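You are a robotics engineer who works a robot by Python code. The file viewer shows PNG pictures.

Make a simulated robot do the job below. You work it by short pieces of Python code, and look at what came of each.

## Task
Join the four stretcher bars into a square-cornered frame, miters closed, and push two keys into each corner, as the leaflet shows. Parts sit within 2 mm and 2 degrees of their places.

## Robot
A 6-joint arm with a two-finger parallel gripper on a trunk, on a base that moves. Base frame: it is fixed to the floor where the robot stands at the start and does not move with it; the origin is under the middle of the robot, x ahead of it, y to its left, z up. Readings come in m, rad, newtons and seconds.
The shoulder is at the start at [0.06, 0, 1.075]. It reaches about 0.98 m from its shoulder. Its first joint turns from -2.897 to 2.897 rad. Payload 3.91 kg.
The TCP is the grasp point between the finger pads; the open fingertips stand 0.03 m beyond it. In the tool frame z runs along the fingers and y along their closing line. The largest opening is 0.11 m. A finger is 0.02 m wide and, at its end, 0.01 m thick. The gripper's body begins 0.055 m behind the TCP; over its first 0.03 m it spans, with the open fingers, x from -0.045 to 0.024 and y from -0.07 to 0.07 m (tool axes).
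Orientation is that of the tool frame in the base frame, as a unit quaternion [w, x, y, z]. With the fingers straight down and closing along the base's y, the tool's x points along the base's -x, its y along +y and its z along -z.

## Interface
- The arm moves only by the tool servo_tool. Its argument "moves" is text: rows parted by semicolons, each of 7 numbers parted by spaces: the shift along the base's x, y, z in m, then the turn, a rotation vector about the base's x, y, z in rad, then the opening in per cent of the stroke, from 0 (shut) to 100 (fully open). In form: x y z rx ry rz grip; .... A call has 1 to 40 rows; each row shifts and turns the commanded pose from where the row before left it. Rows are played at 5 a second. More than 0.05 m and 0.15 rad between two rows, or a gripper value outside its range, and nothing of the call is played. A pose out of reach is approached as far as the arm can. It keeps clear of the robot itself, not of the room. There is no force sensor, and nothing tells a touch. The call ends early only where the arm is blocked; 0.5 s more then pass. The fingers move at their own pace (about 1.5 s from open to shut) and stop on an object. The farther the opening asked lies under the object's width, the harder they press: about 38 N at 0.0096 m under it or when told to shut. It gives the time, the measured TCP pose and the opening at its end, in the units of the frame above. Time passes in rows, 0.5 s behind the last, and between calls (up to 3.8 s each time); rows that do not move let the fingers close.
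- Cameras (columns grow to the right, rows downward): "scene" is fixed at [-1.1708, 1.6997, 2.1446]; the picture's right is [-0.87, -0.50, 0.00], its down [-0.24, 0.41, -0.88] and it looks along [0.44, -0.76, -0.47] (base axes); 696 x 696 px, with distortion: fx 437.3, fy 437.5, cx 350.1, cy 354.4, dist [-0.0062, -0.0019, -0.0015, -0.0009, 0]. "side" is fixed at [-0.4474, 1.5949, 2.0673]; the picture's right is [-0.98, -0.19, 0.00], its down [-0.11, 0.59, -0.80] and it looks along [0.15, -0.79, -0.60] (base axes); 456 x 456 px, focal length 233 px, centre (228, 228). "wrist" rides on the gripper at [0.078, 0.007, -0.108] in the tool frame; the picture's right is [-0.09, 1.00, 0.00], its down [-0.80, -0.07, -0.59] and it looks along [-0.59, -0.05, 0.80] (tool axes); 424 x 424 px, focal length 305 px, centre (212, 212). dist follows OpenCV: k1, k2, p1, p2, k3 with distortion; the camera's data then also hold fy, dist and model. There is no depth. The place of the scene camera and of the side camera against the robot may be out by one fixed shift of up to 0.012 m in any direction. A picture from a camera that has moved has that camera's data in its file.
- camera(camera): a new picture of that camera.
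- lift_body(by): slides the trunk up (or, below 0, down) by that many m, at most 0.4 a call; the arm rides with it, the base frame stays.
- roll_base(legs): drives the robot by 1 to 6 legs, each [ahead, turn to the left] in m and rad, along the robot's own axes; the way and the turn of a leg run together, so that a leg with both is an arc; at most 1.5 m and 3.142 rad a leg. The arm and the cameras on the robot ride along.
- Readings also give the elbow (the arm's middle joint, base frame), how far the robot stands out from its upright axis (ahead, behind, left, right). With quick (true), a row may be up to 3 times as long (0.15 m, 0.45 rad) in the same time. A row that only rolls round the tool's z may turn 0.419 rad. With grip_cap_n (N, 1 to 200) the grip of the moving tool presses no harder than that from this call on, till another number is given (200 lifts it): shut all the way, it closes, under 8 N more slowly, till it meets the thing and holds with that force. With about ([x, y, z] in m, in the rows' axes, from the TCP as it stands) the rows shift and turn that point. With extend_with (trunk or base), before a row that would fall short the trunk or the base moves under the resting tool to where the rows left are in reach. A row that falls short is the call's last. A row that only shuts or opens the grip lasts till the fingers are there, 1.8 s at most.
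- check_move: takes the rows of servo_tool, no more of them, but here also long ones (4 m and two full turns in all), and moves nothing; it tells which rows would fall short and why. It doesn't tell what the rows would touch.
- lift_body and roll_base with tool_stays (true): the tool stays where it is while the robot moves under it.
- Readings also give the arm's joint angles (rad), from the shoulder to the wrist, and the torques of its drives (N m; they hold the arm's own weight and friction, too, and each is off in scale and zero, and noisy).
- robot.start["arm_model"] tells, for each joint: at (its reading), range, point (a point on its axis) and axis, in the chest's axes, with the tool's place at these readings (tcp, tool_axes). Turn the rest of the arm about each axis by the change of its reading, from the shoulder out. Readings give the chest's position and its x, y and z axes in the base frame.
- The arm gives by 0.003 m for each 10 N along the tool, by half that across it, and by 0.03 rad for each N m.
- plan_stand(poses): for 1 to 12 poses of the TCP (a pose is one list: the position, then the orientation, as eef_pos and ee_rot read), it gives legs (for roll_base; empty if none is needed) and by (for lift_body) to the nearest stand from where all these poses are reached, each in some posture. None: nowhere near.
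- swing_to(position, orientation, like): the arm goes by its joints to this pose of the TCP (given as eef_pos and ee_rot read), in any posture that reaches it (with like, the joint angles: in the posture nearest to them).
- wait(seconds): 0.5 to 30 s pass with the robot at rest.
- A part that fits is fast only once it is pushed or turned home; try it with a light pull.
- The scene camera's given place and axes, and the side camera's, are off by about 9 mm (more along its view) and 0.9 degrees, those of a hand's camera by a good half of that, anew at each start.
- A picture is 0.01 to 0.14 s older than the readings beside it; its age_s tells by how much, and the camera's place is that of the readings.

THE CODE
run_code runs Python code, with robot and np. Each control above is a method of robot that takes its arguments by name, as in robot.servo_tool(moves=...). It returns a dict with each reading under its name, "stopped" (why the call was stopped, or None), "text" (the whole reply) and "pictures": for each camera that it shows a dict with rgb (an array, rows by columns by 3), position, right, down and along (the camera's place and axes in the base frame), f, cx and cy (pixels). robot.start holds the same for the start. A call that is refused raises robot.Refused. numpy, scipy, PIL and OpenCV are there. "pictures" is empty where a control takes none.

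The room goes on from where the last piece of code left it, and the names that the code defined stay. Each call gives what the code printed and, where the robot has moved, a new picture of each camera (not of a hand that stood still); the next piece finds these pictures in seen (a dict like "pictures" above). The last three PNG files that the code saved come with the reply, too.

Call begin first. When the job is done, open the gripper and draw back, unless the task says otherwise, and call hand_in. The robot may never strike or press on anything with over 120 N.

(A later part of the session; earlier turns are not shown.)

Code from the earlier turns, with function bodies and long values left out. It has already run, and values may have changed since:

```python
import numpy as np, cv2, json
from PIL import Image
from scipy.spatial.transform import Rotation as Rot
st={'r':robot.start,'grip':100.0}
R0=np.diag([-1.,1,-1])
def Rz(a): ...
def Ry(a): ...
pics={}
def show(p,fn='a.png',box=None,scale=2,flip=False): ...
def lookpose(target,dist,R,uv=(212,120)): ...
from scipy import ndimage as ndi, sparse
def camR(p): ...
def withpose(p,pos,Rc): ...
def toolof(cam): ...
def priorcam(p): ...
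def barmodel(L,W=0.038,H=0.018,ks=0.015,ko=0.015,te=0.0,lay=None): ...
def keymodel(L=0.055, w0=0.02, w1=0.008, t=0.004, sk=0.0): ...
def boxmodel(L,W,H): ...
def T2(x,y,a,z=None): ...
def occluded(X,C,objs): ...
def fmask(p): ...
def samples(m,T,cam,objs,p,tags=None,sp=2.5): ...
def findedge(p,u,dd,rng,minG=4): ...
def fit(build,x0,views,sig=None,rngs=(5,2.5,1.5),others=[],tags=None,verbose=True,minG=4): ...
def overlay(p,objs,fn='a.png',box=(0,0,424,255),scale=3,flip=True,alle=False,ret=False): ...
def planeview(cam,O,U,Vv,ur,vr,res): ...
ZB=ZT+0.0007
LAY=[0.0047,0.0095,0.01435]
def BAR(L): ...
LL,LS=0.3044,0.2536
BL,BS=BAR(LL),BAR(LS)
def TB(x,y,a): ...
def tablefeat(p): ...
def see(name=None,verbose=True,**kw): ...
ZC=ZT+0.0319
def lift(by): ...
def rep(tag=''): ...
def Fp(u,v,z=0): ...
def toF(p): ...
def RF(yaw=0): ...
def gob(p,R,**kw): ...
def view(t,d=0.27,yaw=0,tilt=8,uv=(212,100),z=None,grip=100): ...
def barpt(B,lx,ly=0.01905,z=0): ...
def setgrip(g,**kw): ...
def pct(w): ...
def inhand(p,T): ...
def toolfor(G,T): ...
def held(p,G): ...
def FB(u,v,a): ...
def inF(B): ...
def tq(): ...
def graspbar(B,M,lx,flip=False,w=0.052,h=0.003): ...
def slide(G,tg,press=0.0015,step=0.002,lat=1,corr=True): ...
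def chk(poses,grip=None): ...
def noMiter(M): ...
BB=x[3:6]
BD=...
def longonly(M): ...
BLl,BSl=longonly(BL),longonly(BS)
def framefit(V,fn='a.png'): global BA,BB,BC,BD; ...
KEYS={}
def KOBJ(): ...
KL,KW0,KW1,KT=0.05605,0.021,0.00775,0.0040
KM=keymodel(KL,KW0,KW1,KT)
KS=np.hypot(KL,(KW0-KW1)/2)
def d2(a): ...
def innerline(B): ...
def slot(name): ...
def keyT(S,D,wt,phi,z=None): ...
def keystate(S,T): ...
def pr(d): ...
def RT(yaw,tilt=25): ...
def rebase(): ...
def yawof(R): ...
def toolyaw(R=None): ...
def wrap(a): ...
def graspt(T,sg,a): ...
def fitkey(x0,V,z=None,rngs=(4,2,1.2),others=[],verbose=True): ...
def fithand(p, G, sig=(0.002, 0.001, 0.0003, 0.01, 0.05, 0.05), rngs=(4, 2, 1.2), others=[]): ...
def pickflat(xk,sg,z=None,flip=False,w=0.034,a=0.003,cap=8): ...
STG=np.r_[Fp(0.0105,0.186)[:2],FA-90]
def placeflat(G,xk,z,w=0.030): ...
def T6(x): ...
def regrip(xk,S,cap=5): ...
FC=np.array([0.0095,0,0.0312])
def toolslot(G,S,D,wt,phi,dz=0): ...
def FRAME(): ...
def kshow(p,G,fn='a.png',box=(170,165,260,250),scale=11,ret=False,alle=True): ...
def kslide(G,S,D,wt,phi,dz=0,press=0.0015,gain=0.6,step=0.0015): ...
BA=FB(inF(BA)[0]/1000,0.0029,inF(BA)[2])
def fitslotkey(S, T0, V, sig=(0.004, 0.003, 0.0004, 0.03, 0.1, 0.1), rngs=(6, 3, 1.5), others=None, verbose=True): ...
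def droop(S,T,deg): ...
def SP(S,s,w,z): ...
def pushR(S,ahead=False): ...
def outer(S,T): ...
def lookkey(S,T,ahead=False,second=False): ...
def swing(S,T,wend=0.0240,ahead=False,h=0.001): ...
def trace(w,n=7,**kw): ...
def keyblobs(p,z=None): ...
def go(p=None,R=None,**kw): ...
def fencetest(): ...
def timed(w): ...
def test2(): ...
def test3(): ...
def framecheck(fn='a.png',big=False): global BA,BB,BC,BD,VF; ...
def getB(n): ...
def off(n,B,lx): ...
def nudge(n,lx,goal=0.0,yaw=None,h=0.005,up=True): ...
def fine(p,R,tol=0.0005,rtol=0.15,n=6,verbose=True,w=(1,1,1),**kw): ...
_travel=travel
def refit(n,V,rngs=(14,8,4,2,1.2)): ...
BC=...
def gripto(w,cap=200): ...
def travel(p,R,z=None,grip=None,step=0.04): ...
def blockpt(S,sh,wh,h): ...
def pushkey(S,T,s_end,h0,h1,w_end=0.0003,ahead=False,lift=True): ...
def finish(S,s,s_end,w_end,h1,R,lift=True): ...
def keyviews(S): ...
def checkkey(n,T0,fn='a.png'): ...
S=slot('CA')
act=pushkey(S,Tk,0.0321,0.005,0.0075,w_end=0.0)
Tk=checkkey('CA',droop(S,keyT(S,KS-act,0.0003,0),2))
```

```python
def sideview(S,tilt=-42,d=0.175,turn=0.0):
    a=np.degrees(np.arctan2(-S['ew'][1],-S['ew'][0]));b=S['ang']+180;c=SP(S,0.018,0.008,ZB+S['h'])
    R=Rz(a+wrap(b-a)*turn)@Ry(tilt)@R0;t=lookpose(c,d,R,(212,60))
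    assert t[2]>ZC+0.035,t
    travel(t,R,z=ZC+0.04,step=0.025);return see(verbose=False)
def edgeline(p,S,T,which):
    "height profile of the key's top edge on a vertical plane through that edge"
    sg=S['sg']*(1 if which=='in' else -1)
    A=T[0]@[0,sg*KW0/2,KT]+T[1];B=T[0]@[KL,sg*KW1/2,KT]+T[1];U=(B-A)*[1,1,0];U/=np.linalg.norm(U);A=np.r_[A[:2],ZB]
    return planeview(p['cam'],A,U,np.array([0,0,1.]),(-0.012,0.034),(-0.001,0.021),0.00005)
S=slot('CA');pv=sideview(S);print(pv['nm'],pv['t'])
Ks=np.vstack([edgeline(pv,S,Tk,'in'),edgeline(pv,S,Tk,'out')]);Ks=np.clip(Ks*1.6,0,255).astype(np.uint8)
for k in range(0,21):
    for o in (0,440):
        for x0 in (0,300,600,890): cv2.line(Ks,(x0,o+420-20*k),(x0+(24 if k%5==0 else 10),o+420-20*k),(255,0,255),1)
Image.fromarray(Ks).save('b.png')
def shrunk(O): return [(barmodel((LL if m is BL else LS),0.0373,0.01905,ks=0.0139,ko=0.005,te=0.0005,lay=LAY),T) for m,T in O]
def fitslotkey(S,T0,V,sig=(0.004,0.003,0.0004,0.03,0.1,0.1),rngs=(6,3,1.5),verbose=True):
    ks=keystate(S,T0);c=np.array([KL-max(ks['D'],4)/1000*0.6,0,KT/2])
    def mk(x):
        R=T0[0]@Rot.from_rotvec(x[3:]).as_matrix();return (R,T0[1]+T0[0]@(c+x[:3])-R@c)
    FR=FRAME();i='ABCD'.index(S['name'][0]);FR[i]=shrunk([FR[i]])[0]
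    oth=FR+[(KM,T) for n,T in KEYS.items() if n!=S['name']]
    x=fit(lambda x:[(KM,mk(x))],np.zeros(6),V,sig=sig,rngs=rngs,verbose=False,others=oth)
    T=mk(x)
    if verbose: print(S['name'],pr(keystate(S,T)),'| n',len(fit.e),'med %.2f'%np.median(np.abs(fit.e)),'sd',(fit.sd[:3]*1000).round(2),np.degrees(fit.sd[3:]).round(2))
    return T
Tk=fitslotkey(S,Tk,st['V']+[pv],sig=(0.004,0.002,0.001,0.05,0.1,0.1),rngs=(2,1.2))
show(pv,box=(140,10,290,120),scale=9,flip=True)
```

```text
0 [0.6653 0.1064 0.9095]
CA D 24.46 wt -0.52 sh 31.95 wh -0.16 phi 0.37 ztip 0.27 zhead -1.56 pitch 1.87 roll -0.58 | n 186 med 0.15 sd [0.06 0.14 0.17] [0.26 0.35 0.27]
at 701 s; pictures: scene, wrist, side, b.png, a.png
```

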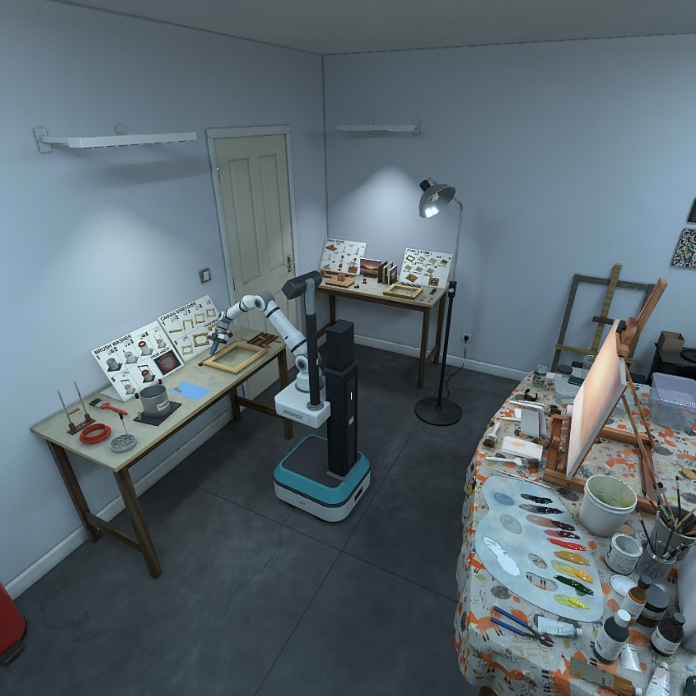

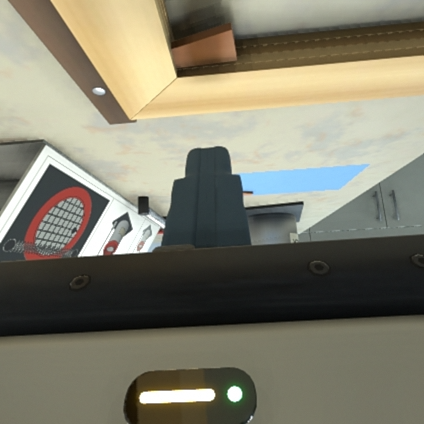

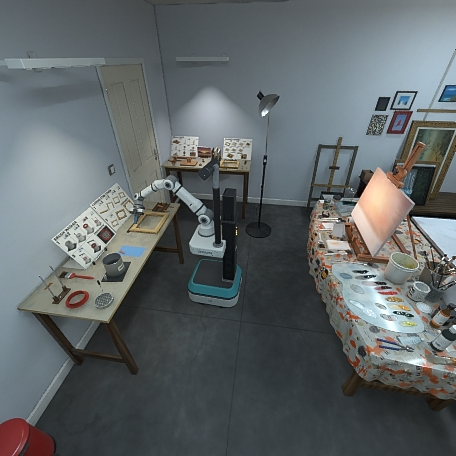

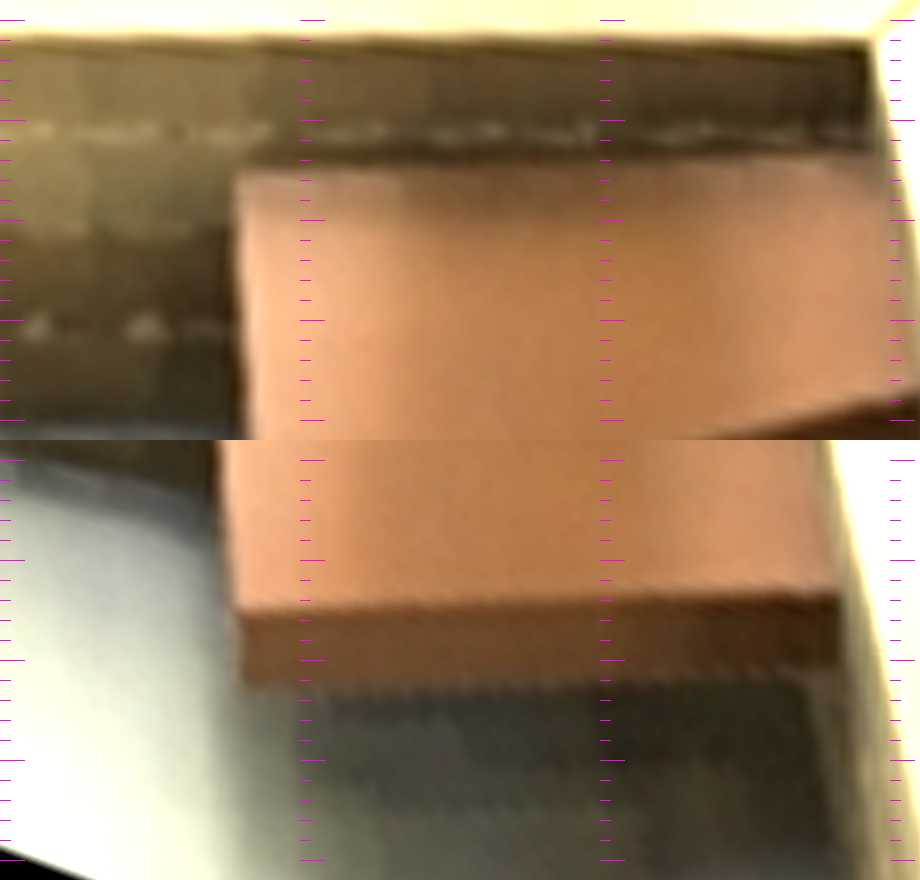

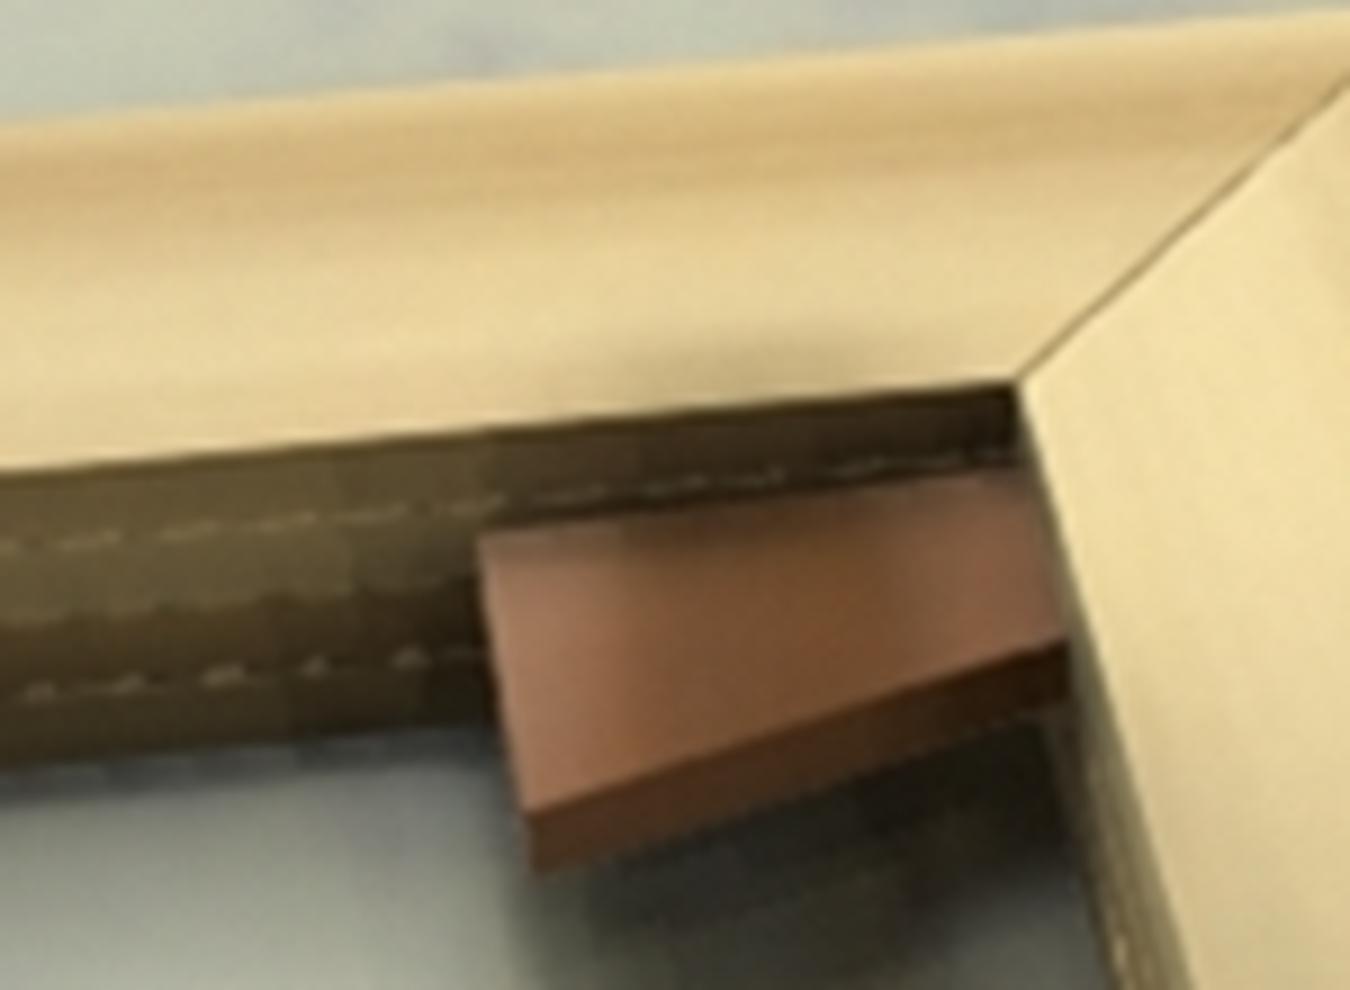

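```python
def slope(p,S,T):
    "droop in degrees from the key's two long top edges against the bar's top edge, in a low side view"
    def line(A,U,s0,s1,z0,rng=0.0012):
        im=planeview(p['cam'],np.r_[A[:2],ZB],U,np.array([0,0,1.]),(s0,s1),(z0-rng-0.001,z0+rng+0.001),0.00005).astype(np.float32)
        g=np.linalg.norm(ndi.gaussian_filter1d(ndi.gaussian_filter1d(im,5,axis=0,order=1),8,axis=1),axis=2)[20:-20]
        zz=z0+rng-g.argmax(0)*0.00005;ss=s0+np.arange(len(zz))*0.00005
        c=np.polyfit(ss,zz,1)
        for i in range(3):
            r=zz-np.polyval(c,ss);k=np.abs(r)<max(0.00012,2*np.median(np.abs(r)));c=np.polyfit(ss[k],zz[k],1)
        return np.degrees(np.arctan(c[0])),c[1]
    ref,zr=line(S['O']+0.06*S['es'],-S['es'],0,0.057,0.01905);out=[]
    for sg in (S['sg'],-S['sg']):
        A=T[0]@[0,sg*KW0/2,KT]+T[1];B=T[0]@[KL,sg*KW1/2,KT]+T[1];U=(B-A)*[1,1,0];U/=np.linalg.norm(U)
        a,z=line(A,U,0.002,0.027,(A+(B-A)*0.26)[2]-ZB);out+=[a-ref,(z-zr+0.01905-S['h']-KT/2)*1000]
    print('  droop inner %.2f (head z %.2f) outer %.2f (head z %.2f)'%tuple(out));return out
slope(pv,S,Tk)
def seat(S,T,s_end,rise,h0,ahead=False):
    ks=keystate(S,T);s0=ks['sh']/1000+0.0002;R=pushR(S,ahead)
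    a=blockpt(S,s0+0.003,0.0003,h0)
    travel(a+[0,0,0.03],R,z=ZC+0.03,grip=0,step=0.025)
    fine(a+[0,0,0.024-h0],R,tol=0.001,rtol=0.4,n=2,verbose=False)
    fine(a,R,tol=0.0006,rtol=0.4,n=3,step=0.006,verbose=False)
    p=fine(blockpt(S,s0+0.0012,0.0003,h0),R,tol=0.0005,rtol=0.4,n=3,verbose=False)
    s=s0+0.0012;h=h0;zc=None
    for i in range(12):
        act=(p['t']-S['O'])@S['es']-0.0084;hz=p['t'][2]-ZC
        print('  aim %.1f head %.2f h %.2f'%(s*1000,act*1000,hz*1000),tq()[[0,2,4]])
        if act<s_end+0.0003 or s<s_end-0.002: break
        ds=max(0.0004,min(0.001,(act-s_end)*0.6));s-=ds
        if act<s0+0.0008: h+=rise*ds/(s0-s_end+0.0004)
        gob(blockpt(S,s,0.0003,h),R,hold=1);p=see(verbose=False)
    gob(blockpt(S,s+0.005,0.001,h),R,step=0.005);gob(blockpt(S,s+0.005,0.001,0.035),R,step=0.012)
    return act
act=seat(S,Tk,0.0307,0.0015,0.006)
Tk=checkkey('CA',droop(S,keyT(S,KS-act,0.0,0),1))
refit('C',st['V'],(3,1.5));S=slot('CA')
pv=sideview(S);Tk=fitslotkey(S,Tk,st['V']+[pv],sig=(0.004,0.002,0.001,0.05,0.1,0.1),rngs=(2,1.2));slope(pv,S,Tk)
show(pv,'b.png',box=(140,10,290,120),scale=9,flip=True)
```

```text
droop inner 1.68 (head z -1.94) outer 2.08 (head z -1.82)
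  aim 33.4 head 34.17 h 6.71 [ 0.03 -8.03  0.  ]
  aim 32.4 head 32.52 h 6.34 [ 0.05 -8.12  0.03]
  aim 31.4 head 32.48 h 7.08 [ 0.15 -8.36  0.08]
  aim 30.4 head 31.01 h 7.84 [ 0.15 -8.42 -0.04]
  aim 30.0 head 30.76 h 8.44 [ 0.09 -8.41  0.12]
CA D 25.66 wt -0.90 sh 30.74 wh -0.40 phi 0.51 ztip 0.15 zhead -1.82 pitch 2.01 roll -0.01 | n 119 med 0.16 sd [0.06 0.15 0.4 ] [0.53 0.71 0.28]
C [-127.23  155.76  179.59] med 0.27 315
CA D 25.62 wt -0.92 sh 30.79 wh -0.17 phi 0.76 ztip -0.14 zhead -1.84 pitch 1.73 roll -0.21 | n 146 med 0.22 sd [0.06 0.15 0.35] [0.48 0.63 0.28]
  droop inner 1.43 (head z -2.92) outer 0.44 (head z -3.57)
at 721 s; pictures: scene, wrist, side, a.png, b.png
```

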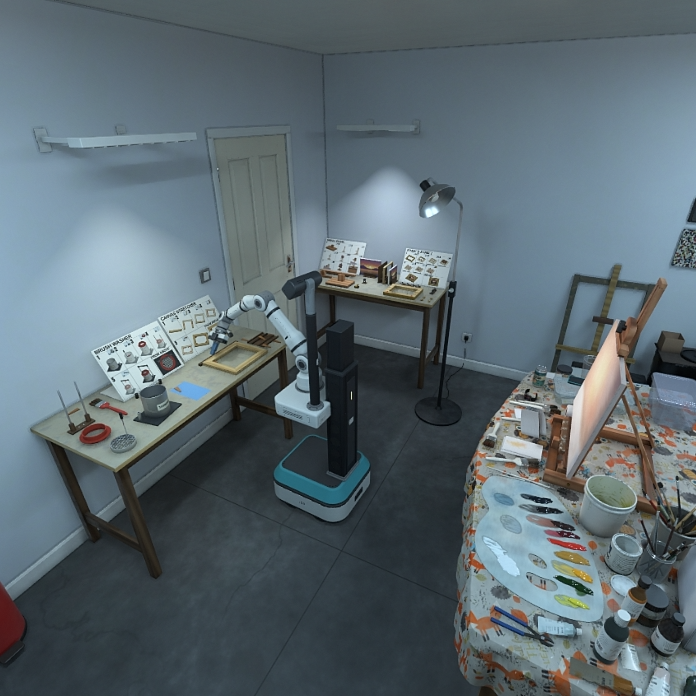

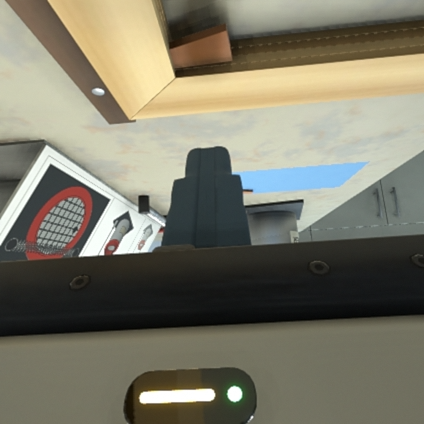

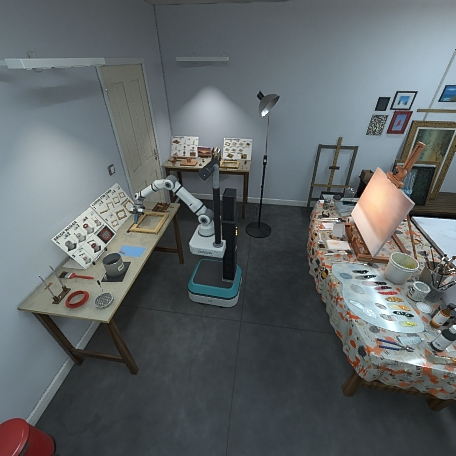

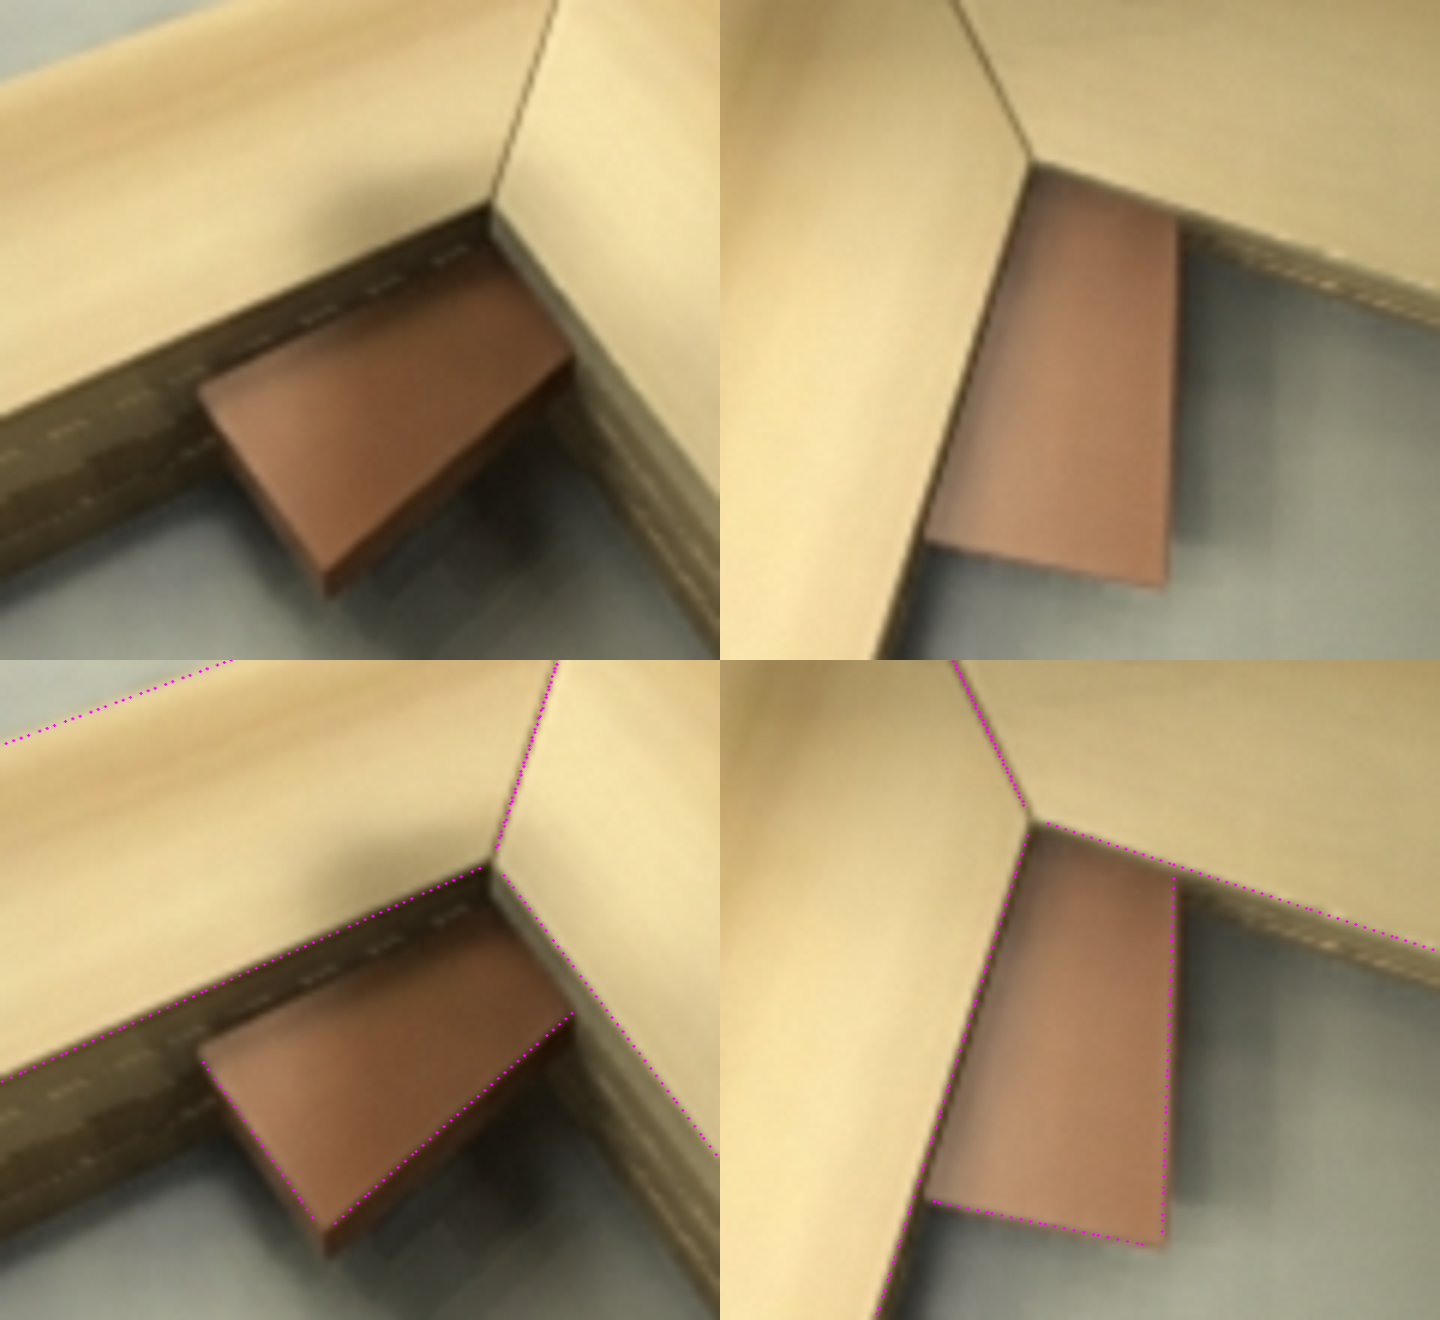

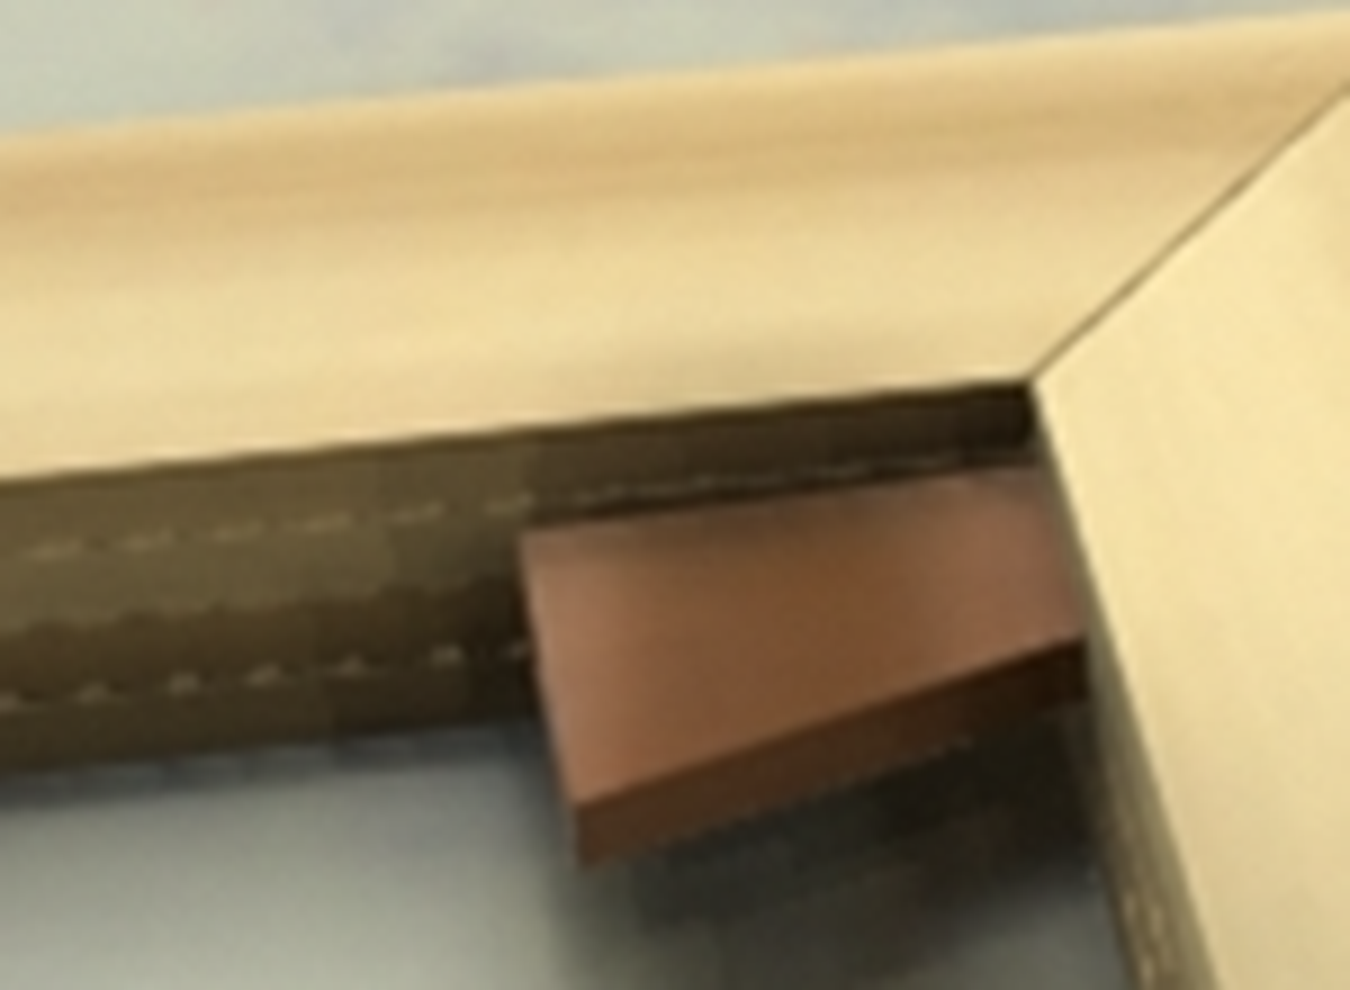

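```python
def refinecam(p,rngs=(4,2,1.2)):
    c0=p['cam'];t0,Rt0=toolof(c0);objs=[(BLl,TB(*BA)),(BSl,TB(*BB)),(BSl,TB(*BC)),(BLl,TB(*BD))];P0=dict(p);P0['cam']=c0
    def tr(x,T):
        Q=Rot.from_rotvec(x[3:]).as_matrix();return (Q@T[0],c0['position']+Q@(T[1]-c0['position'])+x[:3])
    s=0.0006 if p['nm']<8 else 0.0003
    x=fit(lambda x:[(m,tr(x,T)) for m,T in objs],np.zeros(6),[P0],sig=[s]*3+[0.001]*3,rngs=rngs,others=KOBJ(),verbose=False)
    Q=Rot.from_rotvec(x[3:]).as_matrix()
    p['cam']=withpose(p,c0['position']-Q.T@x[:3],Q.T@camR(c0));p['t'],p['Rt']=toolof(p['cam'])
    return x
BC=FB(-0.12725,0.15527,179.83);S=slot('CA')
side=[n for n,p in pics.items() if n.startswith('p') and 'Rt' in p and 0.70<-p['Rt'][2,2]<0.78 and int(n[1:])>300];print(side)
for n,sh in zip(side,(0.0319,0.0308)):
    p=pics[n];print(refinecam(p)*1000,np.median(np.abs(fit.e)))
    slope(p,S,droop(S,keyT(S,KS-sh,0,0),2.1))
def gapprofile(p,S):
    im=planeview(p['cam'],np.r_[S['O'][:2],ZB],-S['es'],np.array([0,0,1.]),(-0.05,0.002),(0.003,0.021),0.00004);return im
Image.fromarray(np.clip(np.vstack([gapprofile(pics[n],S) for n in side])*1.8,0,255).astype(np.uint8)).save('a.png')
```

```text
['p351', 'p366']
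[-0.1939  1.0696 -0.3731 -0.5126 -0.0774  0.052 ] 0.06965086266954061
  droop inner 1.97 (head z -1.85) outer 2.46 (head z -1.89)
[-0.3267  0.2311  0.9261  0.0722  0.134  -0.0755] 0.09534057643219301
  droop inner 0.75 (head z -1.33) outer 0.20 (head z -1.12)
at 721 s; pictures: a.png
```

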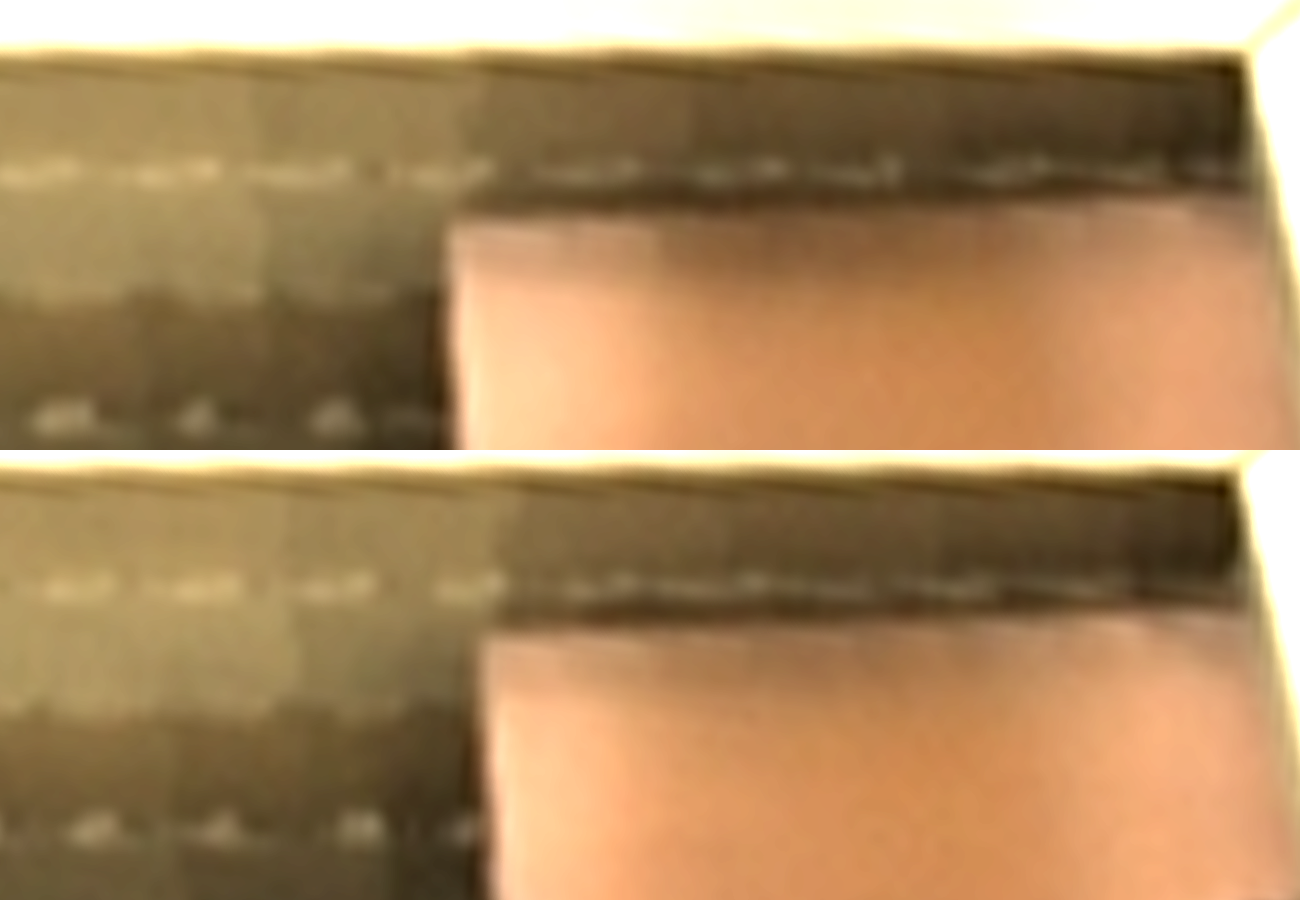

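```python
import inspect, types
def _lst():
    out=[]
    for n,f in list(globals().items()):
        if isinstance(f,types.FunctionType) and not n.startswith('_'):
            try:
                s=str(inspect.signature(f))
                out.append(n+s[:110].replace('\n',''))
            except Exception as e:
                out.append(n+'?')
    print('; '.join(out))
_lst()
print({k:(type(v).__name__ if k in('hist',) or isinstance(v,(list,dict)) else v) for k,v in st.items()})
```

```text
ray(p, u, v); onz(p, u, v, z); tri(obs); proj(p, X); q2R(q); R2q(R); pose(); Rz(a); Ry(a); Rx(a); mkrows(p0, Ra, p1, Rb, grip, step=0.04, astep=0.12); fmt(rows); servo(rows, **kw); go(p=None, R=None, **kw); snap(name, cam='wrist'); show(p, fn='a.png', box=None, scale=2, flip=False); lookpose(target, dist, R, uv=(212, 120)); fl(x, y, s=3, box=(0, 0, 424, 270)); ortho(p, xr, yr, z, res=0.001, mask=True); grid(im, xr, yr, res, d=0.05, lab=True, alpha=0.35); mosaic(names, xr, yr, z, res=0.001, d=0.05, fn='a.png'); FK(r); sync(); sheet(names, fn='a.png', cols=4, box=(0, 0, 424, 250), scale=1); least_squares(fun, x0, jac='2-point', bounds=(-inf, inf), method='trf', ftol=1e-08, xtol=1e-08, gtol=1e-08, x_scale=None, l; camR(p); withpose(p, pos, Rc); tablefeat(p); bp(im, m, s1=1.0, s2=8); orthof(p, cam, z); subpk(c); matchall(names, cams, z, S=12, h=14, stepg=22); toolof(cam); buildmap(names, cams); priorcam(p); locate(p, verbose=False, S=4, h=12, sp=0.0005, sr=0.001, off=None); top(ns, xr, yr, z, res=0.0002, d=0.01, fn='a.png', alpha=0.2); barmodel(L, W=0.038, H=0.018, ks=0.015, ko=0.015, te=0.0, lay=None); keymodel(L=0.055, w0=0.02, w1=0.008, t=0.004, sk=0.0); boxmodel(L, W, H); T2(x, y, a, z=None); occluded(X, C, objs); fmask(p); samples(m, T, cam, objs, p, tags=None, sp=2.5); findedge(p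, u, dd, rng, minG=4); fit(build, x0, views, sig=None, rngs=(5, 2.5, 1.5), others=[], tags=None, verbose=True, minG=4); overlay(p, objs, fn='a.png', box=(0, 0, 424, 255), scale=3, flip=True, alle=False, ret=False); planeview(cam, O, U, Vv, ur, vr, res); BAR(L); TB(x, y, a); see(name=None, verbose=True, **kw); lift(by); rep(tag=''); Fp(u, v, z=0); toF(p); RF(yaw=0); gob(p, R, **kw); fine(p, R, tol=0.0005, rtol=0.15, n=6, verbose=True, w=(1, 1, 1), **kw); view(t, d=0.27, yaw=0, tilt=8, uv=(212, 100), z=None, grip=100); barpt(B, lx, ly=0.01905, z=0); setgrip(g, **kw); pct(w); inhand(p, T); toolfor(G, T); held(p, G); FB(u, v, a); inF(B); tq(); graspbar(B, M, lx, flip=False, w=0.052, h=0.003); slide(G, tg, press=0.0015, step=0.002, lat=1, corr=True); chk(poses, grip=None); noMiter(M); framecheck(fn='a.png', big=False); longonly(M); framefit(V, fn='a.png'); KOBJ(); d2(a); innerline(B); slot(name); keyT(S, D, wt, phi, z=None); keystate(S, T); pr(d); RT(yaw, tilt=25); rebase(); yawof(R); toolyaw(R=None); wrap(a); travel(p, R, z=None, grip=None, step=0.04); graspt(T, sg, a); fitkey(x0, V, z=None, rngs=(4, 2, 1.2), others=[], verbose=True); fithand(p, G, sig=(0.002, 0.001, 0.0003, 0.01, 0.05, 0.05), rngs=(4, 2, 1.2), others=[]); pickflat(xk, sg, z=None, flip=False, w=0.034, a=0.003, cap=8); placeflat(G, xk, z, w=0.03); T6(x); regrip(xk, S, cap=5); toolslot(G, S, D, wt, phi, dz=0); FRAME(); kshow(p, G, fn='a.png', box=(170, 165, 260, 250), scale=11, ret=False, alle=True); kslide(G, S, D, wt, phi, dz=0, press=0.0015, gain=0.6, step=0.0015); fitslotkey(S, T0, V, sig=(0.004, 0.003, 0.0004, 0.03, 0.1, 0.1), rngs=(6, 3, 1.5), verbose=True); droop(S, T, deg); SP(S, s, w, z); pushR(S, ahead=False); outer(S, T); lookkey(S, T, ahead=False, second=False); swing(S, T, wend=0.024, ahead=False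, h=0.001); trace(w, n=7, **kw); keyblobs(p, z=None); fencetest(); timed(w); test2(); test3(); getB(n); off(n, B, lx); nudge(n, lx, goal=0.0, yaw=None, h=0.005, up=True); gripto(w, cap=200); refit(n, V, rngs=(14, 8, 4, 2, 1.2)); blockpt(S, sh, wh, h); pushkey(S, T, s_end, h0, h1, w_end=0.0003, ahead=False, lift=True); finish(S, s, s_end, w_end, h1, R, lift=True); keyviews(S); checkkey(n, T0, fn='a.png'); sideview(S, tilt=-42, d=0.175, turn=0.0); edgeline(p, S, T, which); shrunk(O); slope(p, S, T); seat(S, T, s_end, rise, h0, ahead=False); refinecam(p, rngs=(4, 2, 1.2)); gapprofile(p, S)
{'r': 'dict', 'grip': 0, 'cp': array([0.6669, 0.1075, 0.9113]), 'cR': array([[ 0.0256, -0.9993, -0.0273],
       [-0.742 , -0.0373,  0.6693],
       [-0.6699,  0.0031, -0.7425]]), 'bad': False, 'p': 'dict', 'bias': array([-0.0007, -0.0009, -0.0006]), 'rb': array([-0.0009, -0.0032,  0.0038]), 'pg': 'dict', 'tight': True, 'pend': 'dict', 'V': 'list'}
at 721 s; pictures: none, as the robot has not moved
```

```python
print('FC',FC,'STG',STG,'R0',R0)
for n in 'CA BA CD BD AC AB DC DB'.split():
    S=slot(n);print(n,S['O'].round(4),'ang %.1f'%S['ang'],'sg',S['sg'],'ew',S['ew'].round(2))
print(pr(keystate(slot('CA'),KEYS['CA'])))
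```

```text
FC [0.0095 0.     0.0312] STG [  0.7251   0.1943 -87.2372] R0 [[-1.  0.  0.]
 [ 0.  1.  0.]
 [ 0.  0. -1.]]
CA [0.6796 0.1229 0.    ] ang -177.4 sg 1.0 ew [ 0.05 -1.    0.  ]
BA [ 0.6903 -0.1055  0.    ] ang -177.3 sg -1.0 ew [-0.05  1.   -0.  ]
CD [0.5025 0.1149 0.    ] ang 2.6 sg -1.0 ew [ 0.05 -1.   -0.  ]
BD [ 0.5129 -0.1138  0.    ] ang 2.7 sg 1.0 ew [-0.05  1.    0.  ]
AC [0.6796 0.1229 0.    ] ang -87.3 sg -1.0 ew [-1.   -0.05  0.  ]
AB [ 0.6903 -0.1055  0.    ] ang 92.7 sg 1.0 ew [-1.   -0.05  0.  ]
DC [0.5025 0.1149 0.    ] ang -87.4 sg 1.0 ew [ 1.    0.05 -0.  ]
DB [ 0.5129 -0.1138  0.    ] ang 92.6 sg -1.0 ew [ 1.    0.05 -0.  ]
D 25.66 wt -0.90 sh 30.74 wh -0.40 phi 0.51 ztip 0.15 zhead -1.82 pitch 2.01 roll -0.01
at 721 s; pictures: none, as the robot has not moved
```

```python
go(st['cp']+[0,0,0.04],quiet=True)
travel([0.62,0.05,0.97],R0,z=0.95)
framecheck()
```

```text
A [-0.37  2.9  89.93] B [-127.25 -149.72   -0.12] C [-127.25  155.33  179.88] D [-253.98    2.94  -90.16] size 253.61 305.05
at 733 s; pictures: scene, wrist, side, a.png
```

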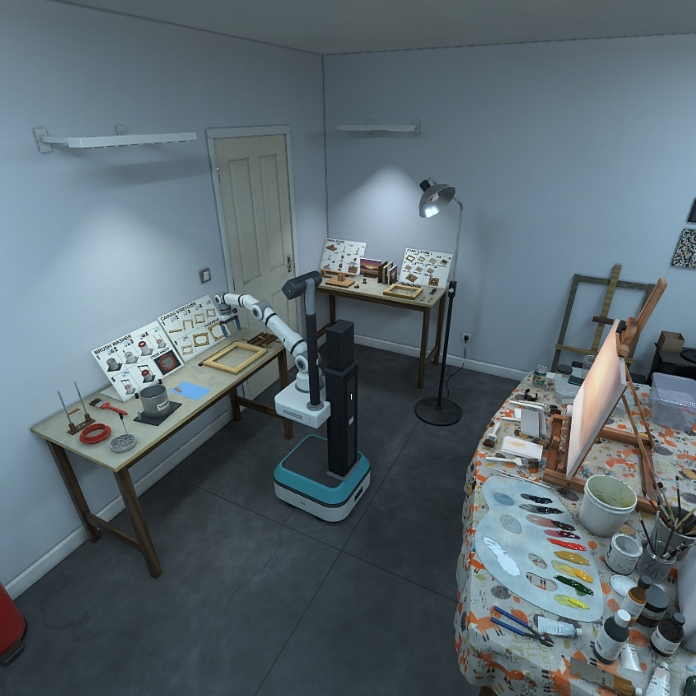

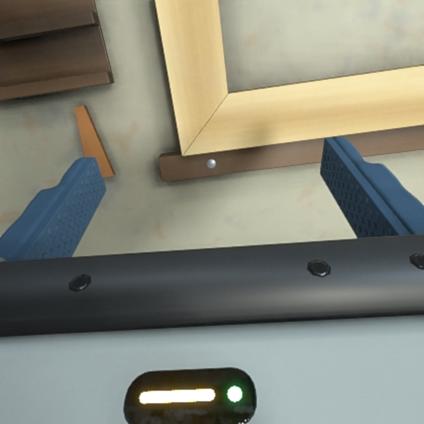

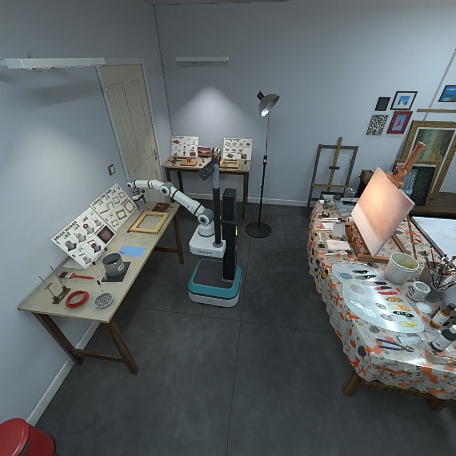

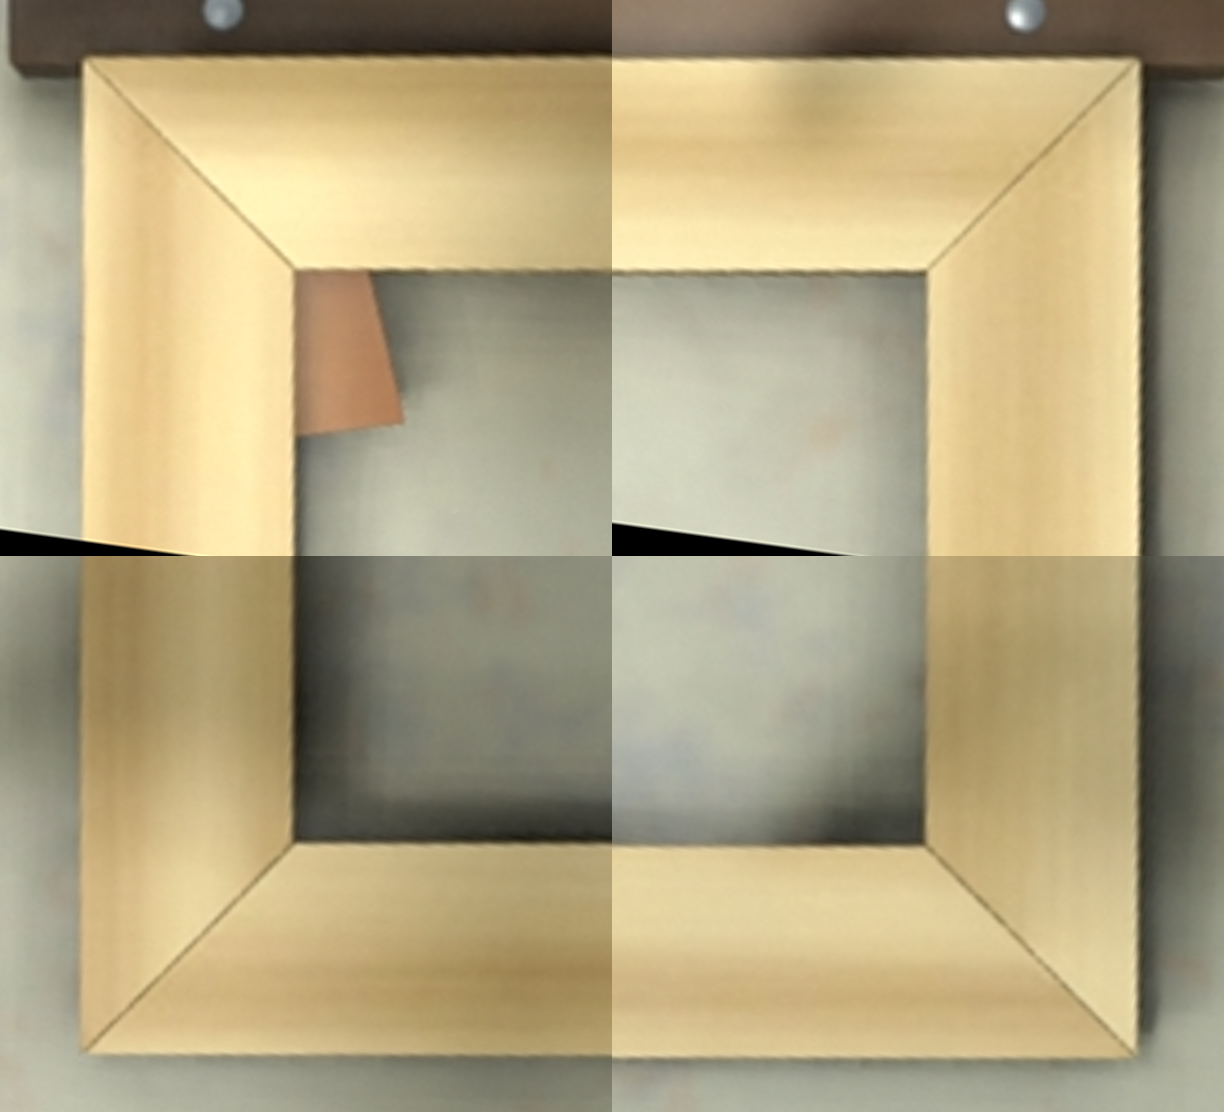

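```python
p1=view((0.72,-0.213),0.2,tilt=5,yaw=0,z=ZB)
print([(b.round(4),n) for b,n in keyblobs(p1)])
xk=fitkey(np.array([0.746,-0.213,180.]),[p1],rngs=(14,8,4,2,1.2))
print(xk)
overlay(p1,[(KM,T2(*xk,ZB))]+FRAME())
```

```text
[(array([ 0.7201, -0.2137,  0.823 ]), np.int32(2193))]
fit [  0.74677  -0.21149 184.46545] n 94 med|e| 0.22 sd [0.00012 0.0001  0.16882]
[  0.7468  -0.2115 184.4654]
at 734 s; pictures: scene, wrist, side, a.png
```

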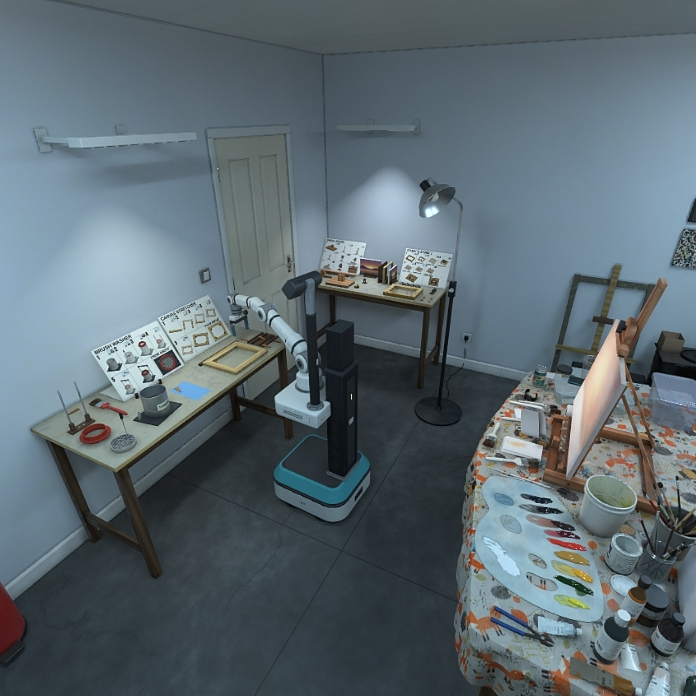

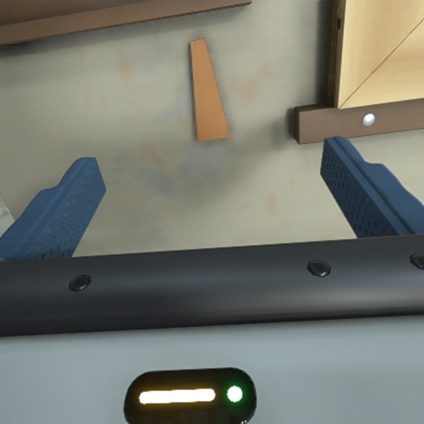

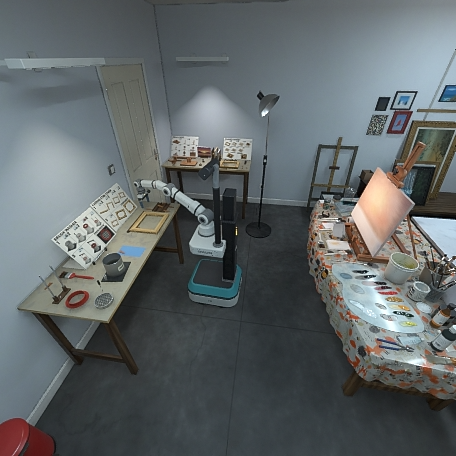

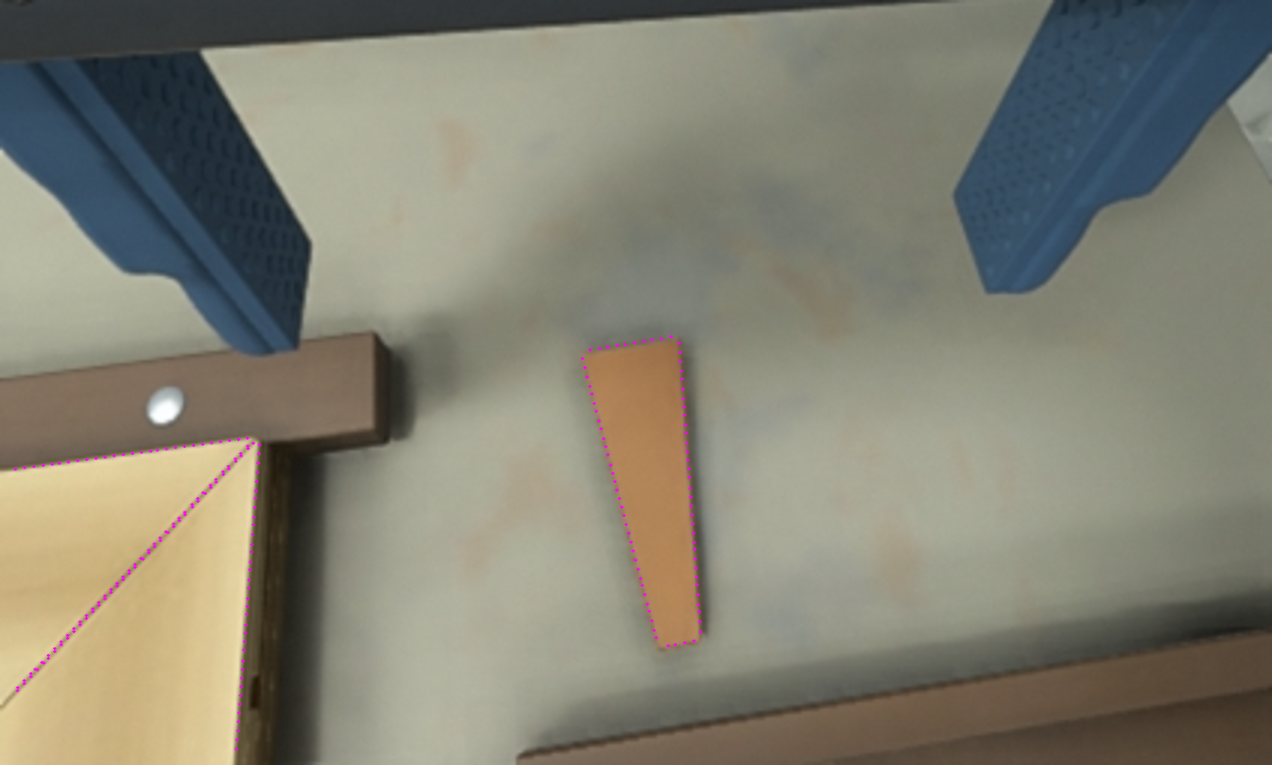

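```python
S=slot('BA')
go(st['cp']+[0,0,0.0],quiet=True)
G=pickflat(xk,S['sg'],flip=True)
go(st['cp']+[0,0,0.04],step=0.012,quiet=True,hold=1)
p=see(verbose=False);G=fithand(p,G)
overlay(p,[(KM,held(p,G))],box=(130,70,300,255),scale=5)
```

```text
fit [  0.74655  -0.21155 184.34362] n 110 med|e| 0.12 sd [0.00008 0.00007 0.11754]
fine 2 err mm [ 0.4 -0.5  0.1] deg [ 0.11  0.06 -0.13] n 23 open 0.0344
fit [  0.74602  -0.21256 185.85474] n 105 med|e| 0.13 sd [0.00006 0.00008 0.12529]
open 0.0206 tips above surface 0.64
  in hand: shift mm [ 0.36  0.21 -0.01] roll,pitch,yaw [ 0.15 -2.48 -0.2 ] n 109 med 0.09 sd [0.12 0.07 0.23] [0.53 0.61 0.11]
at 744 s; pictures: scene, wrist, side, a.png
```

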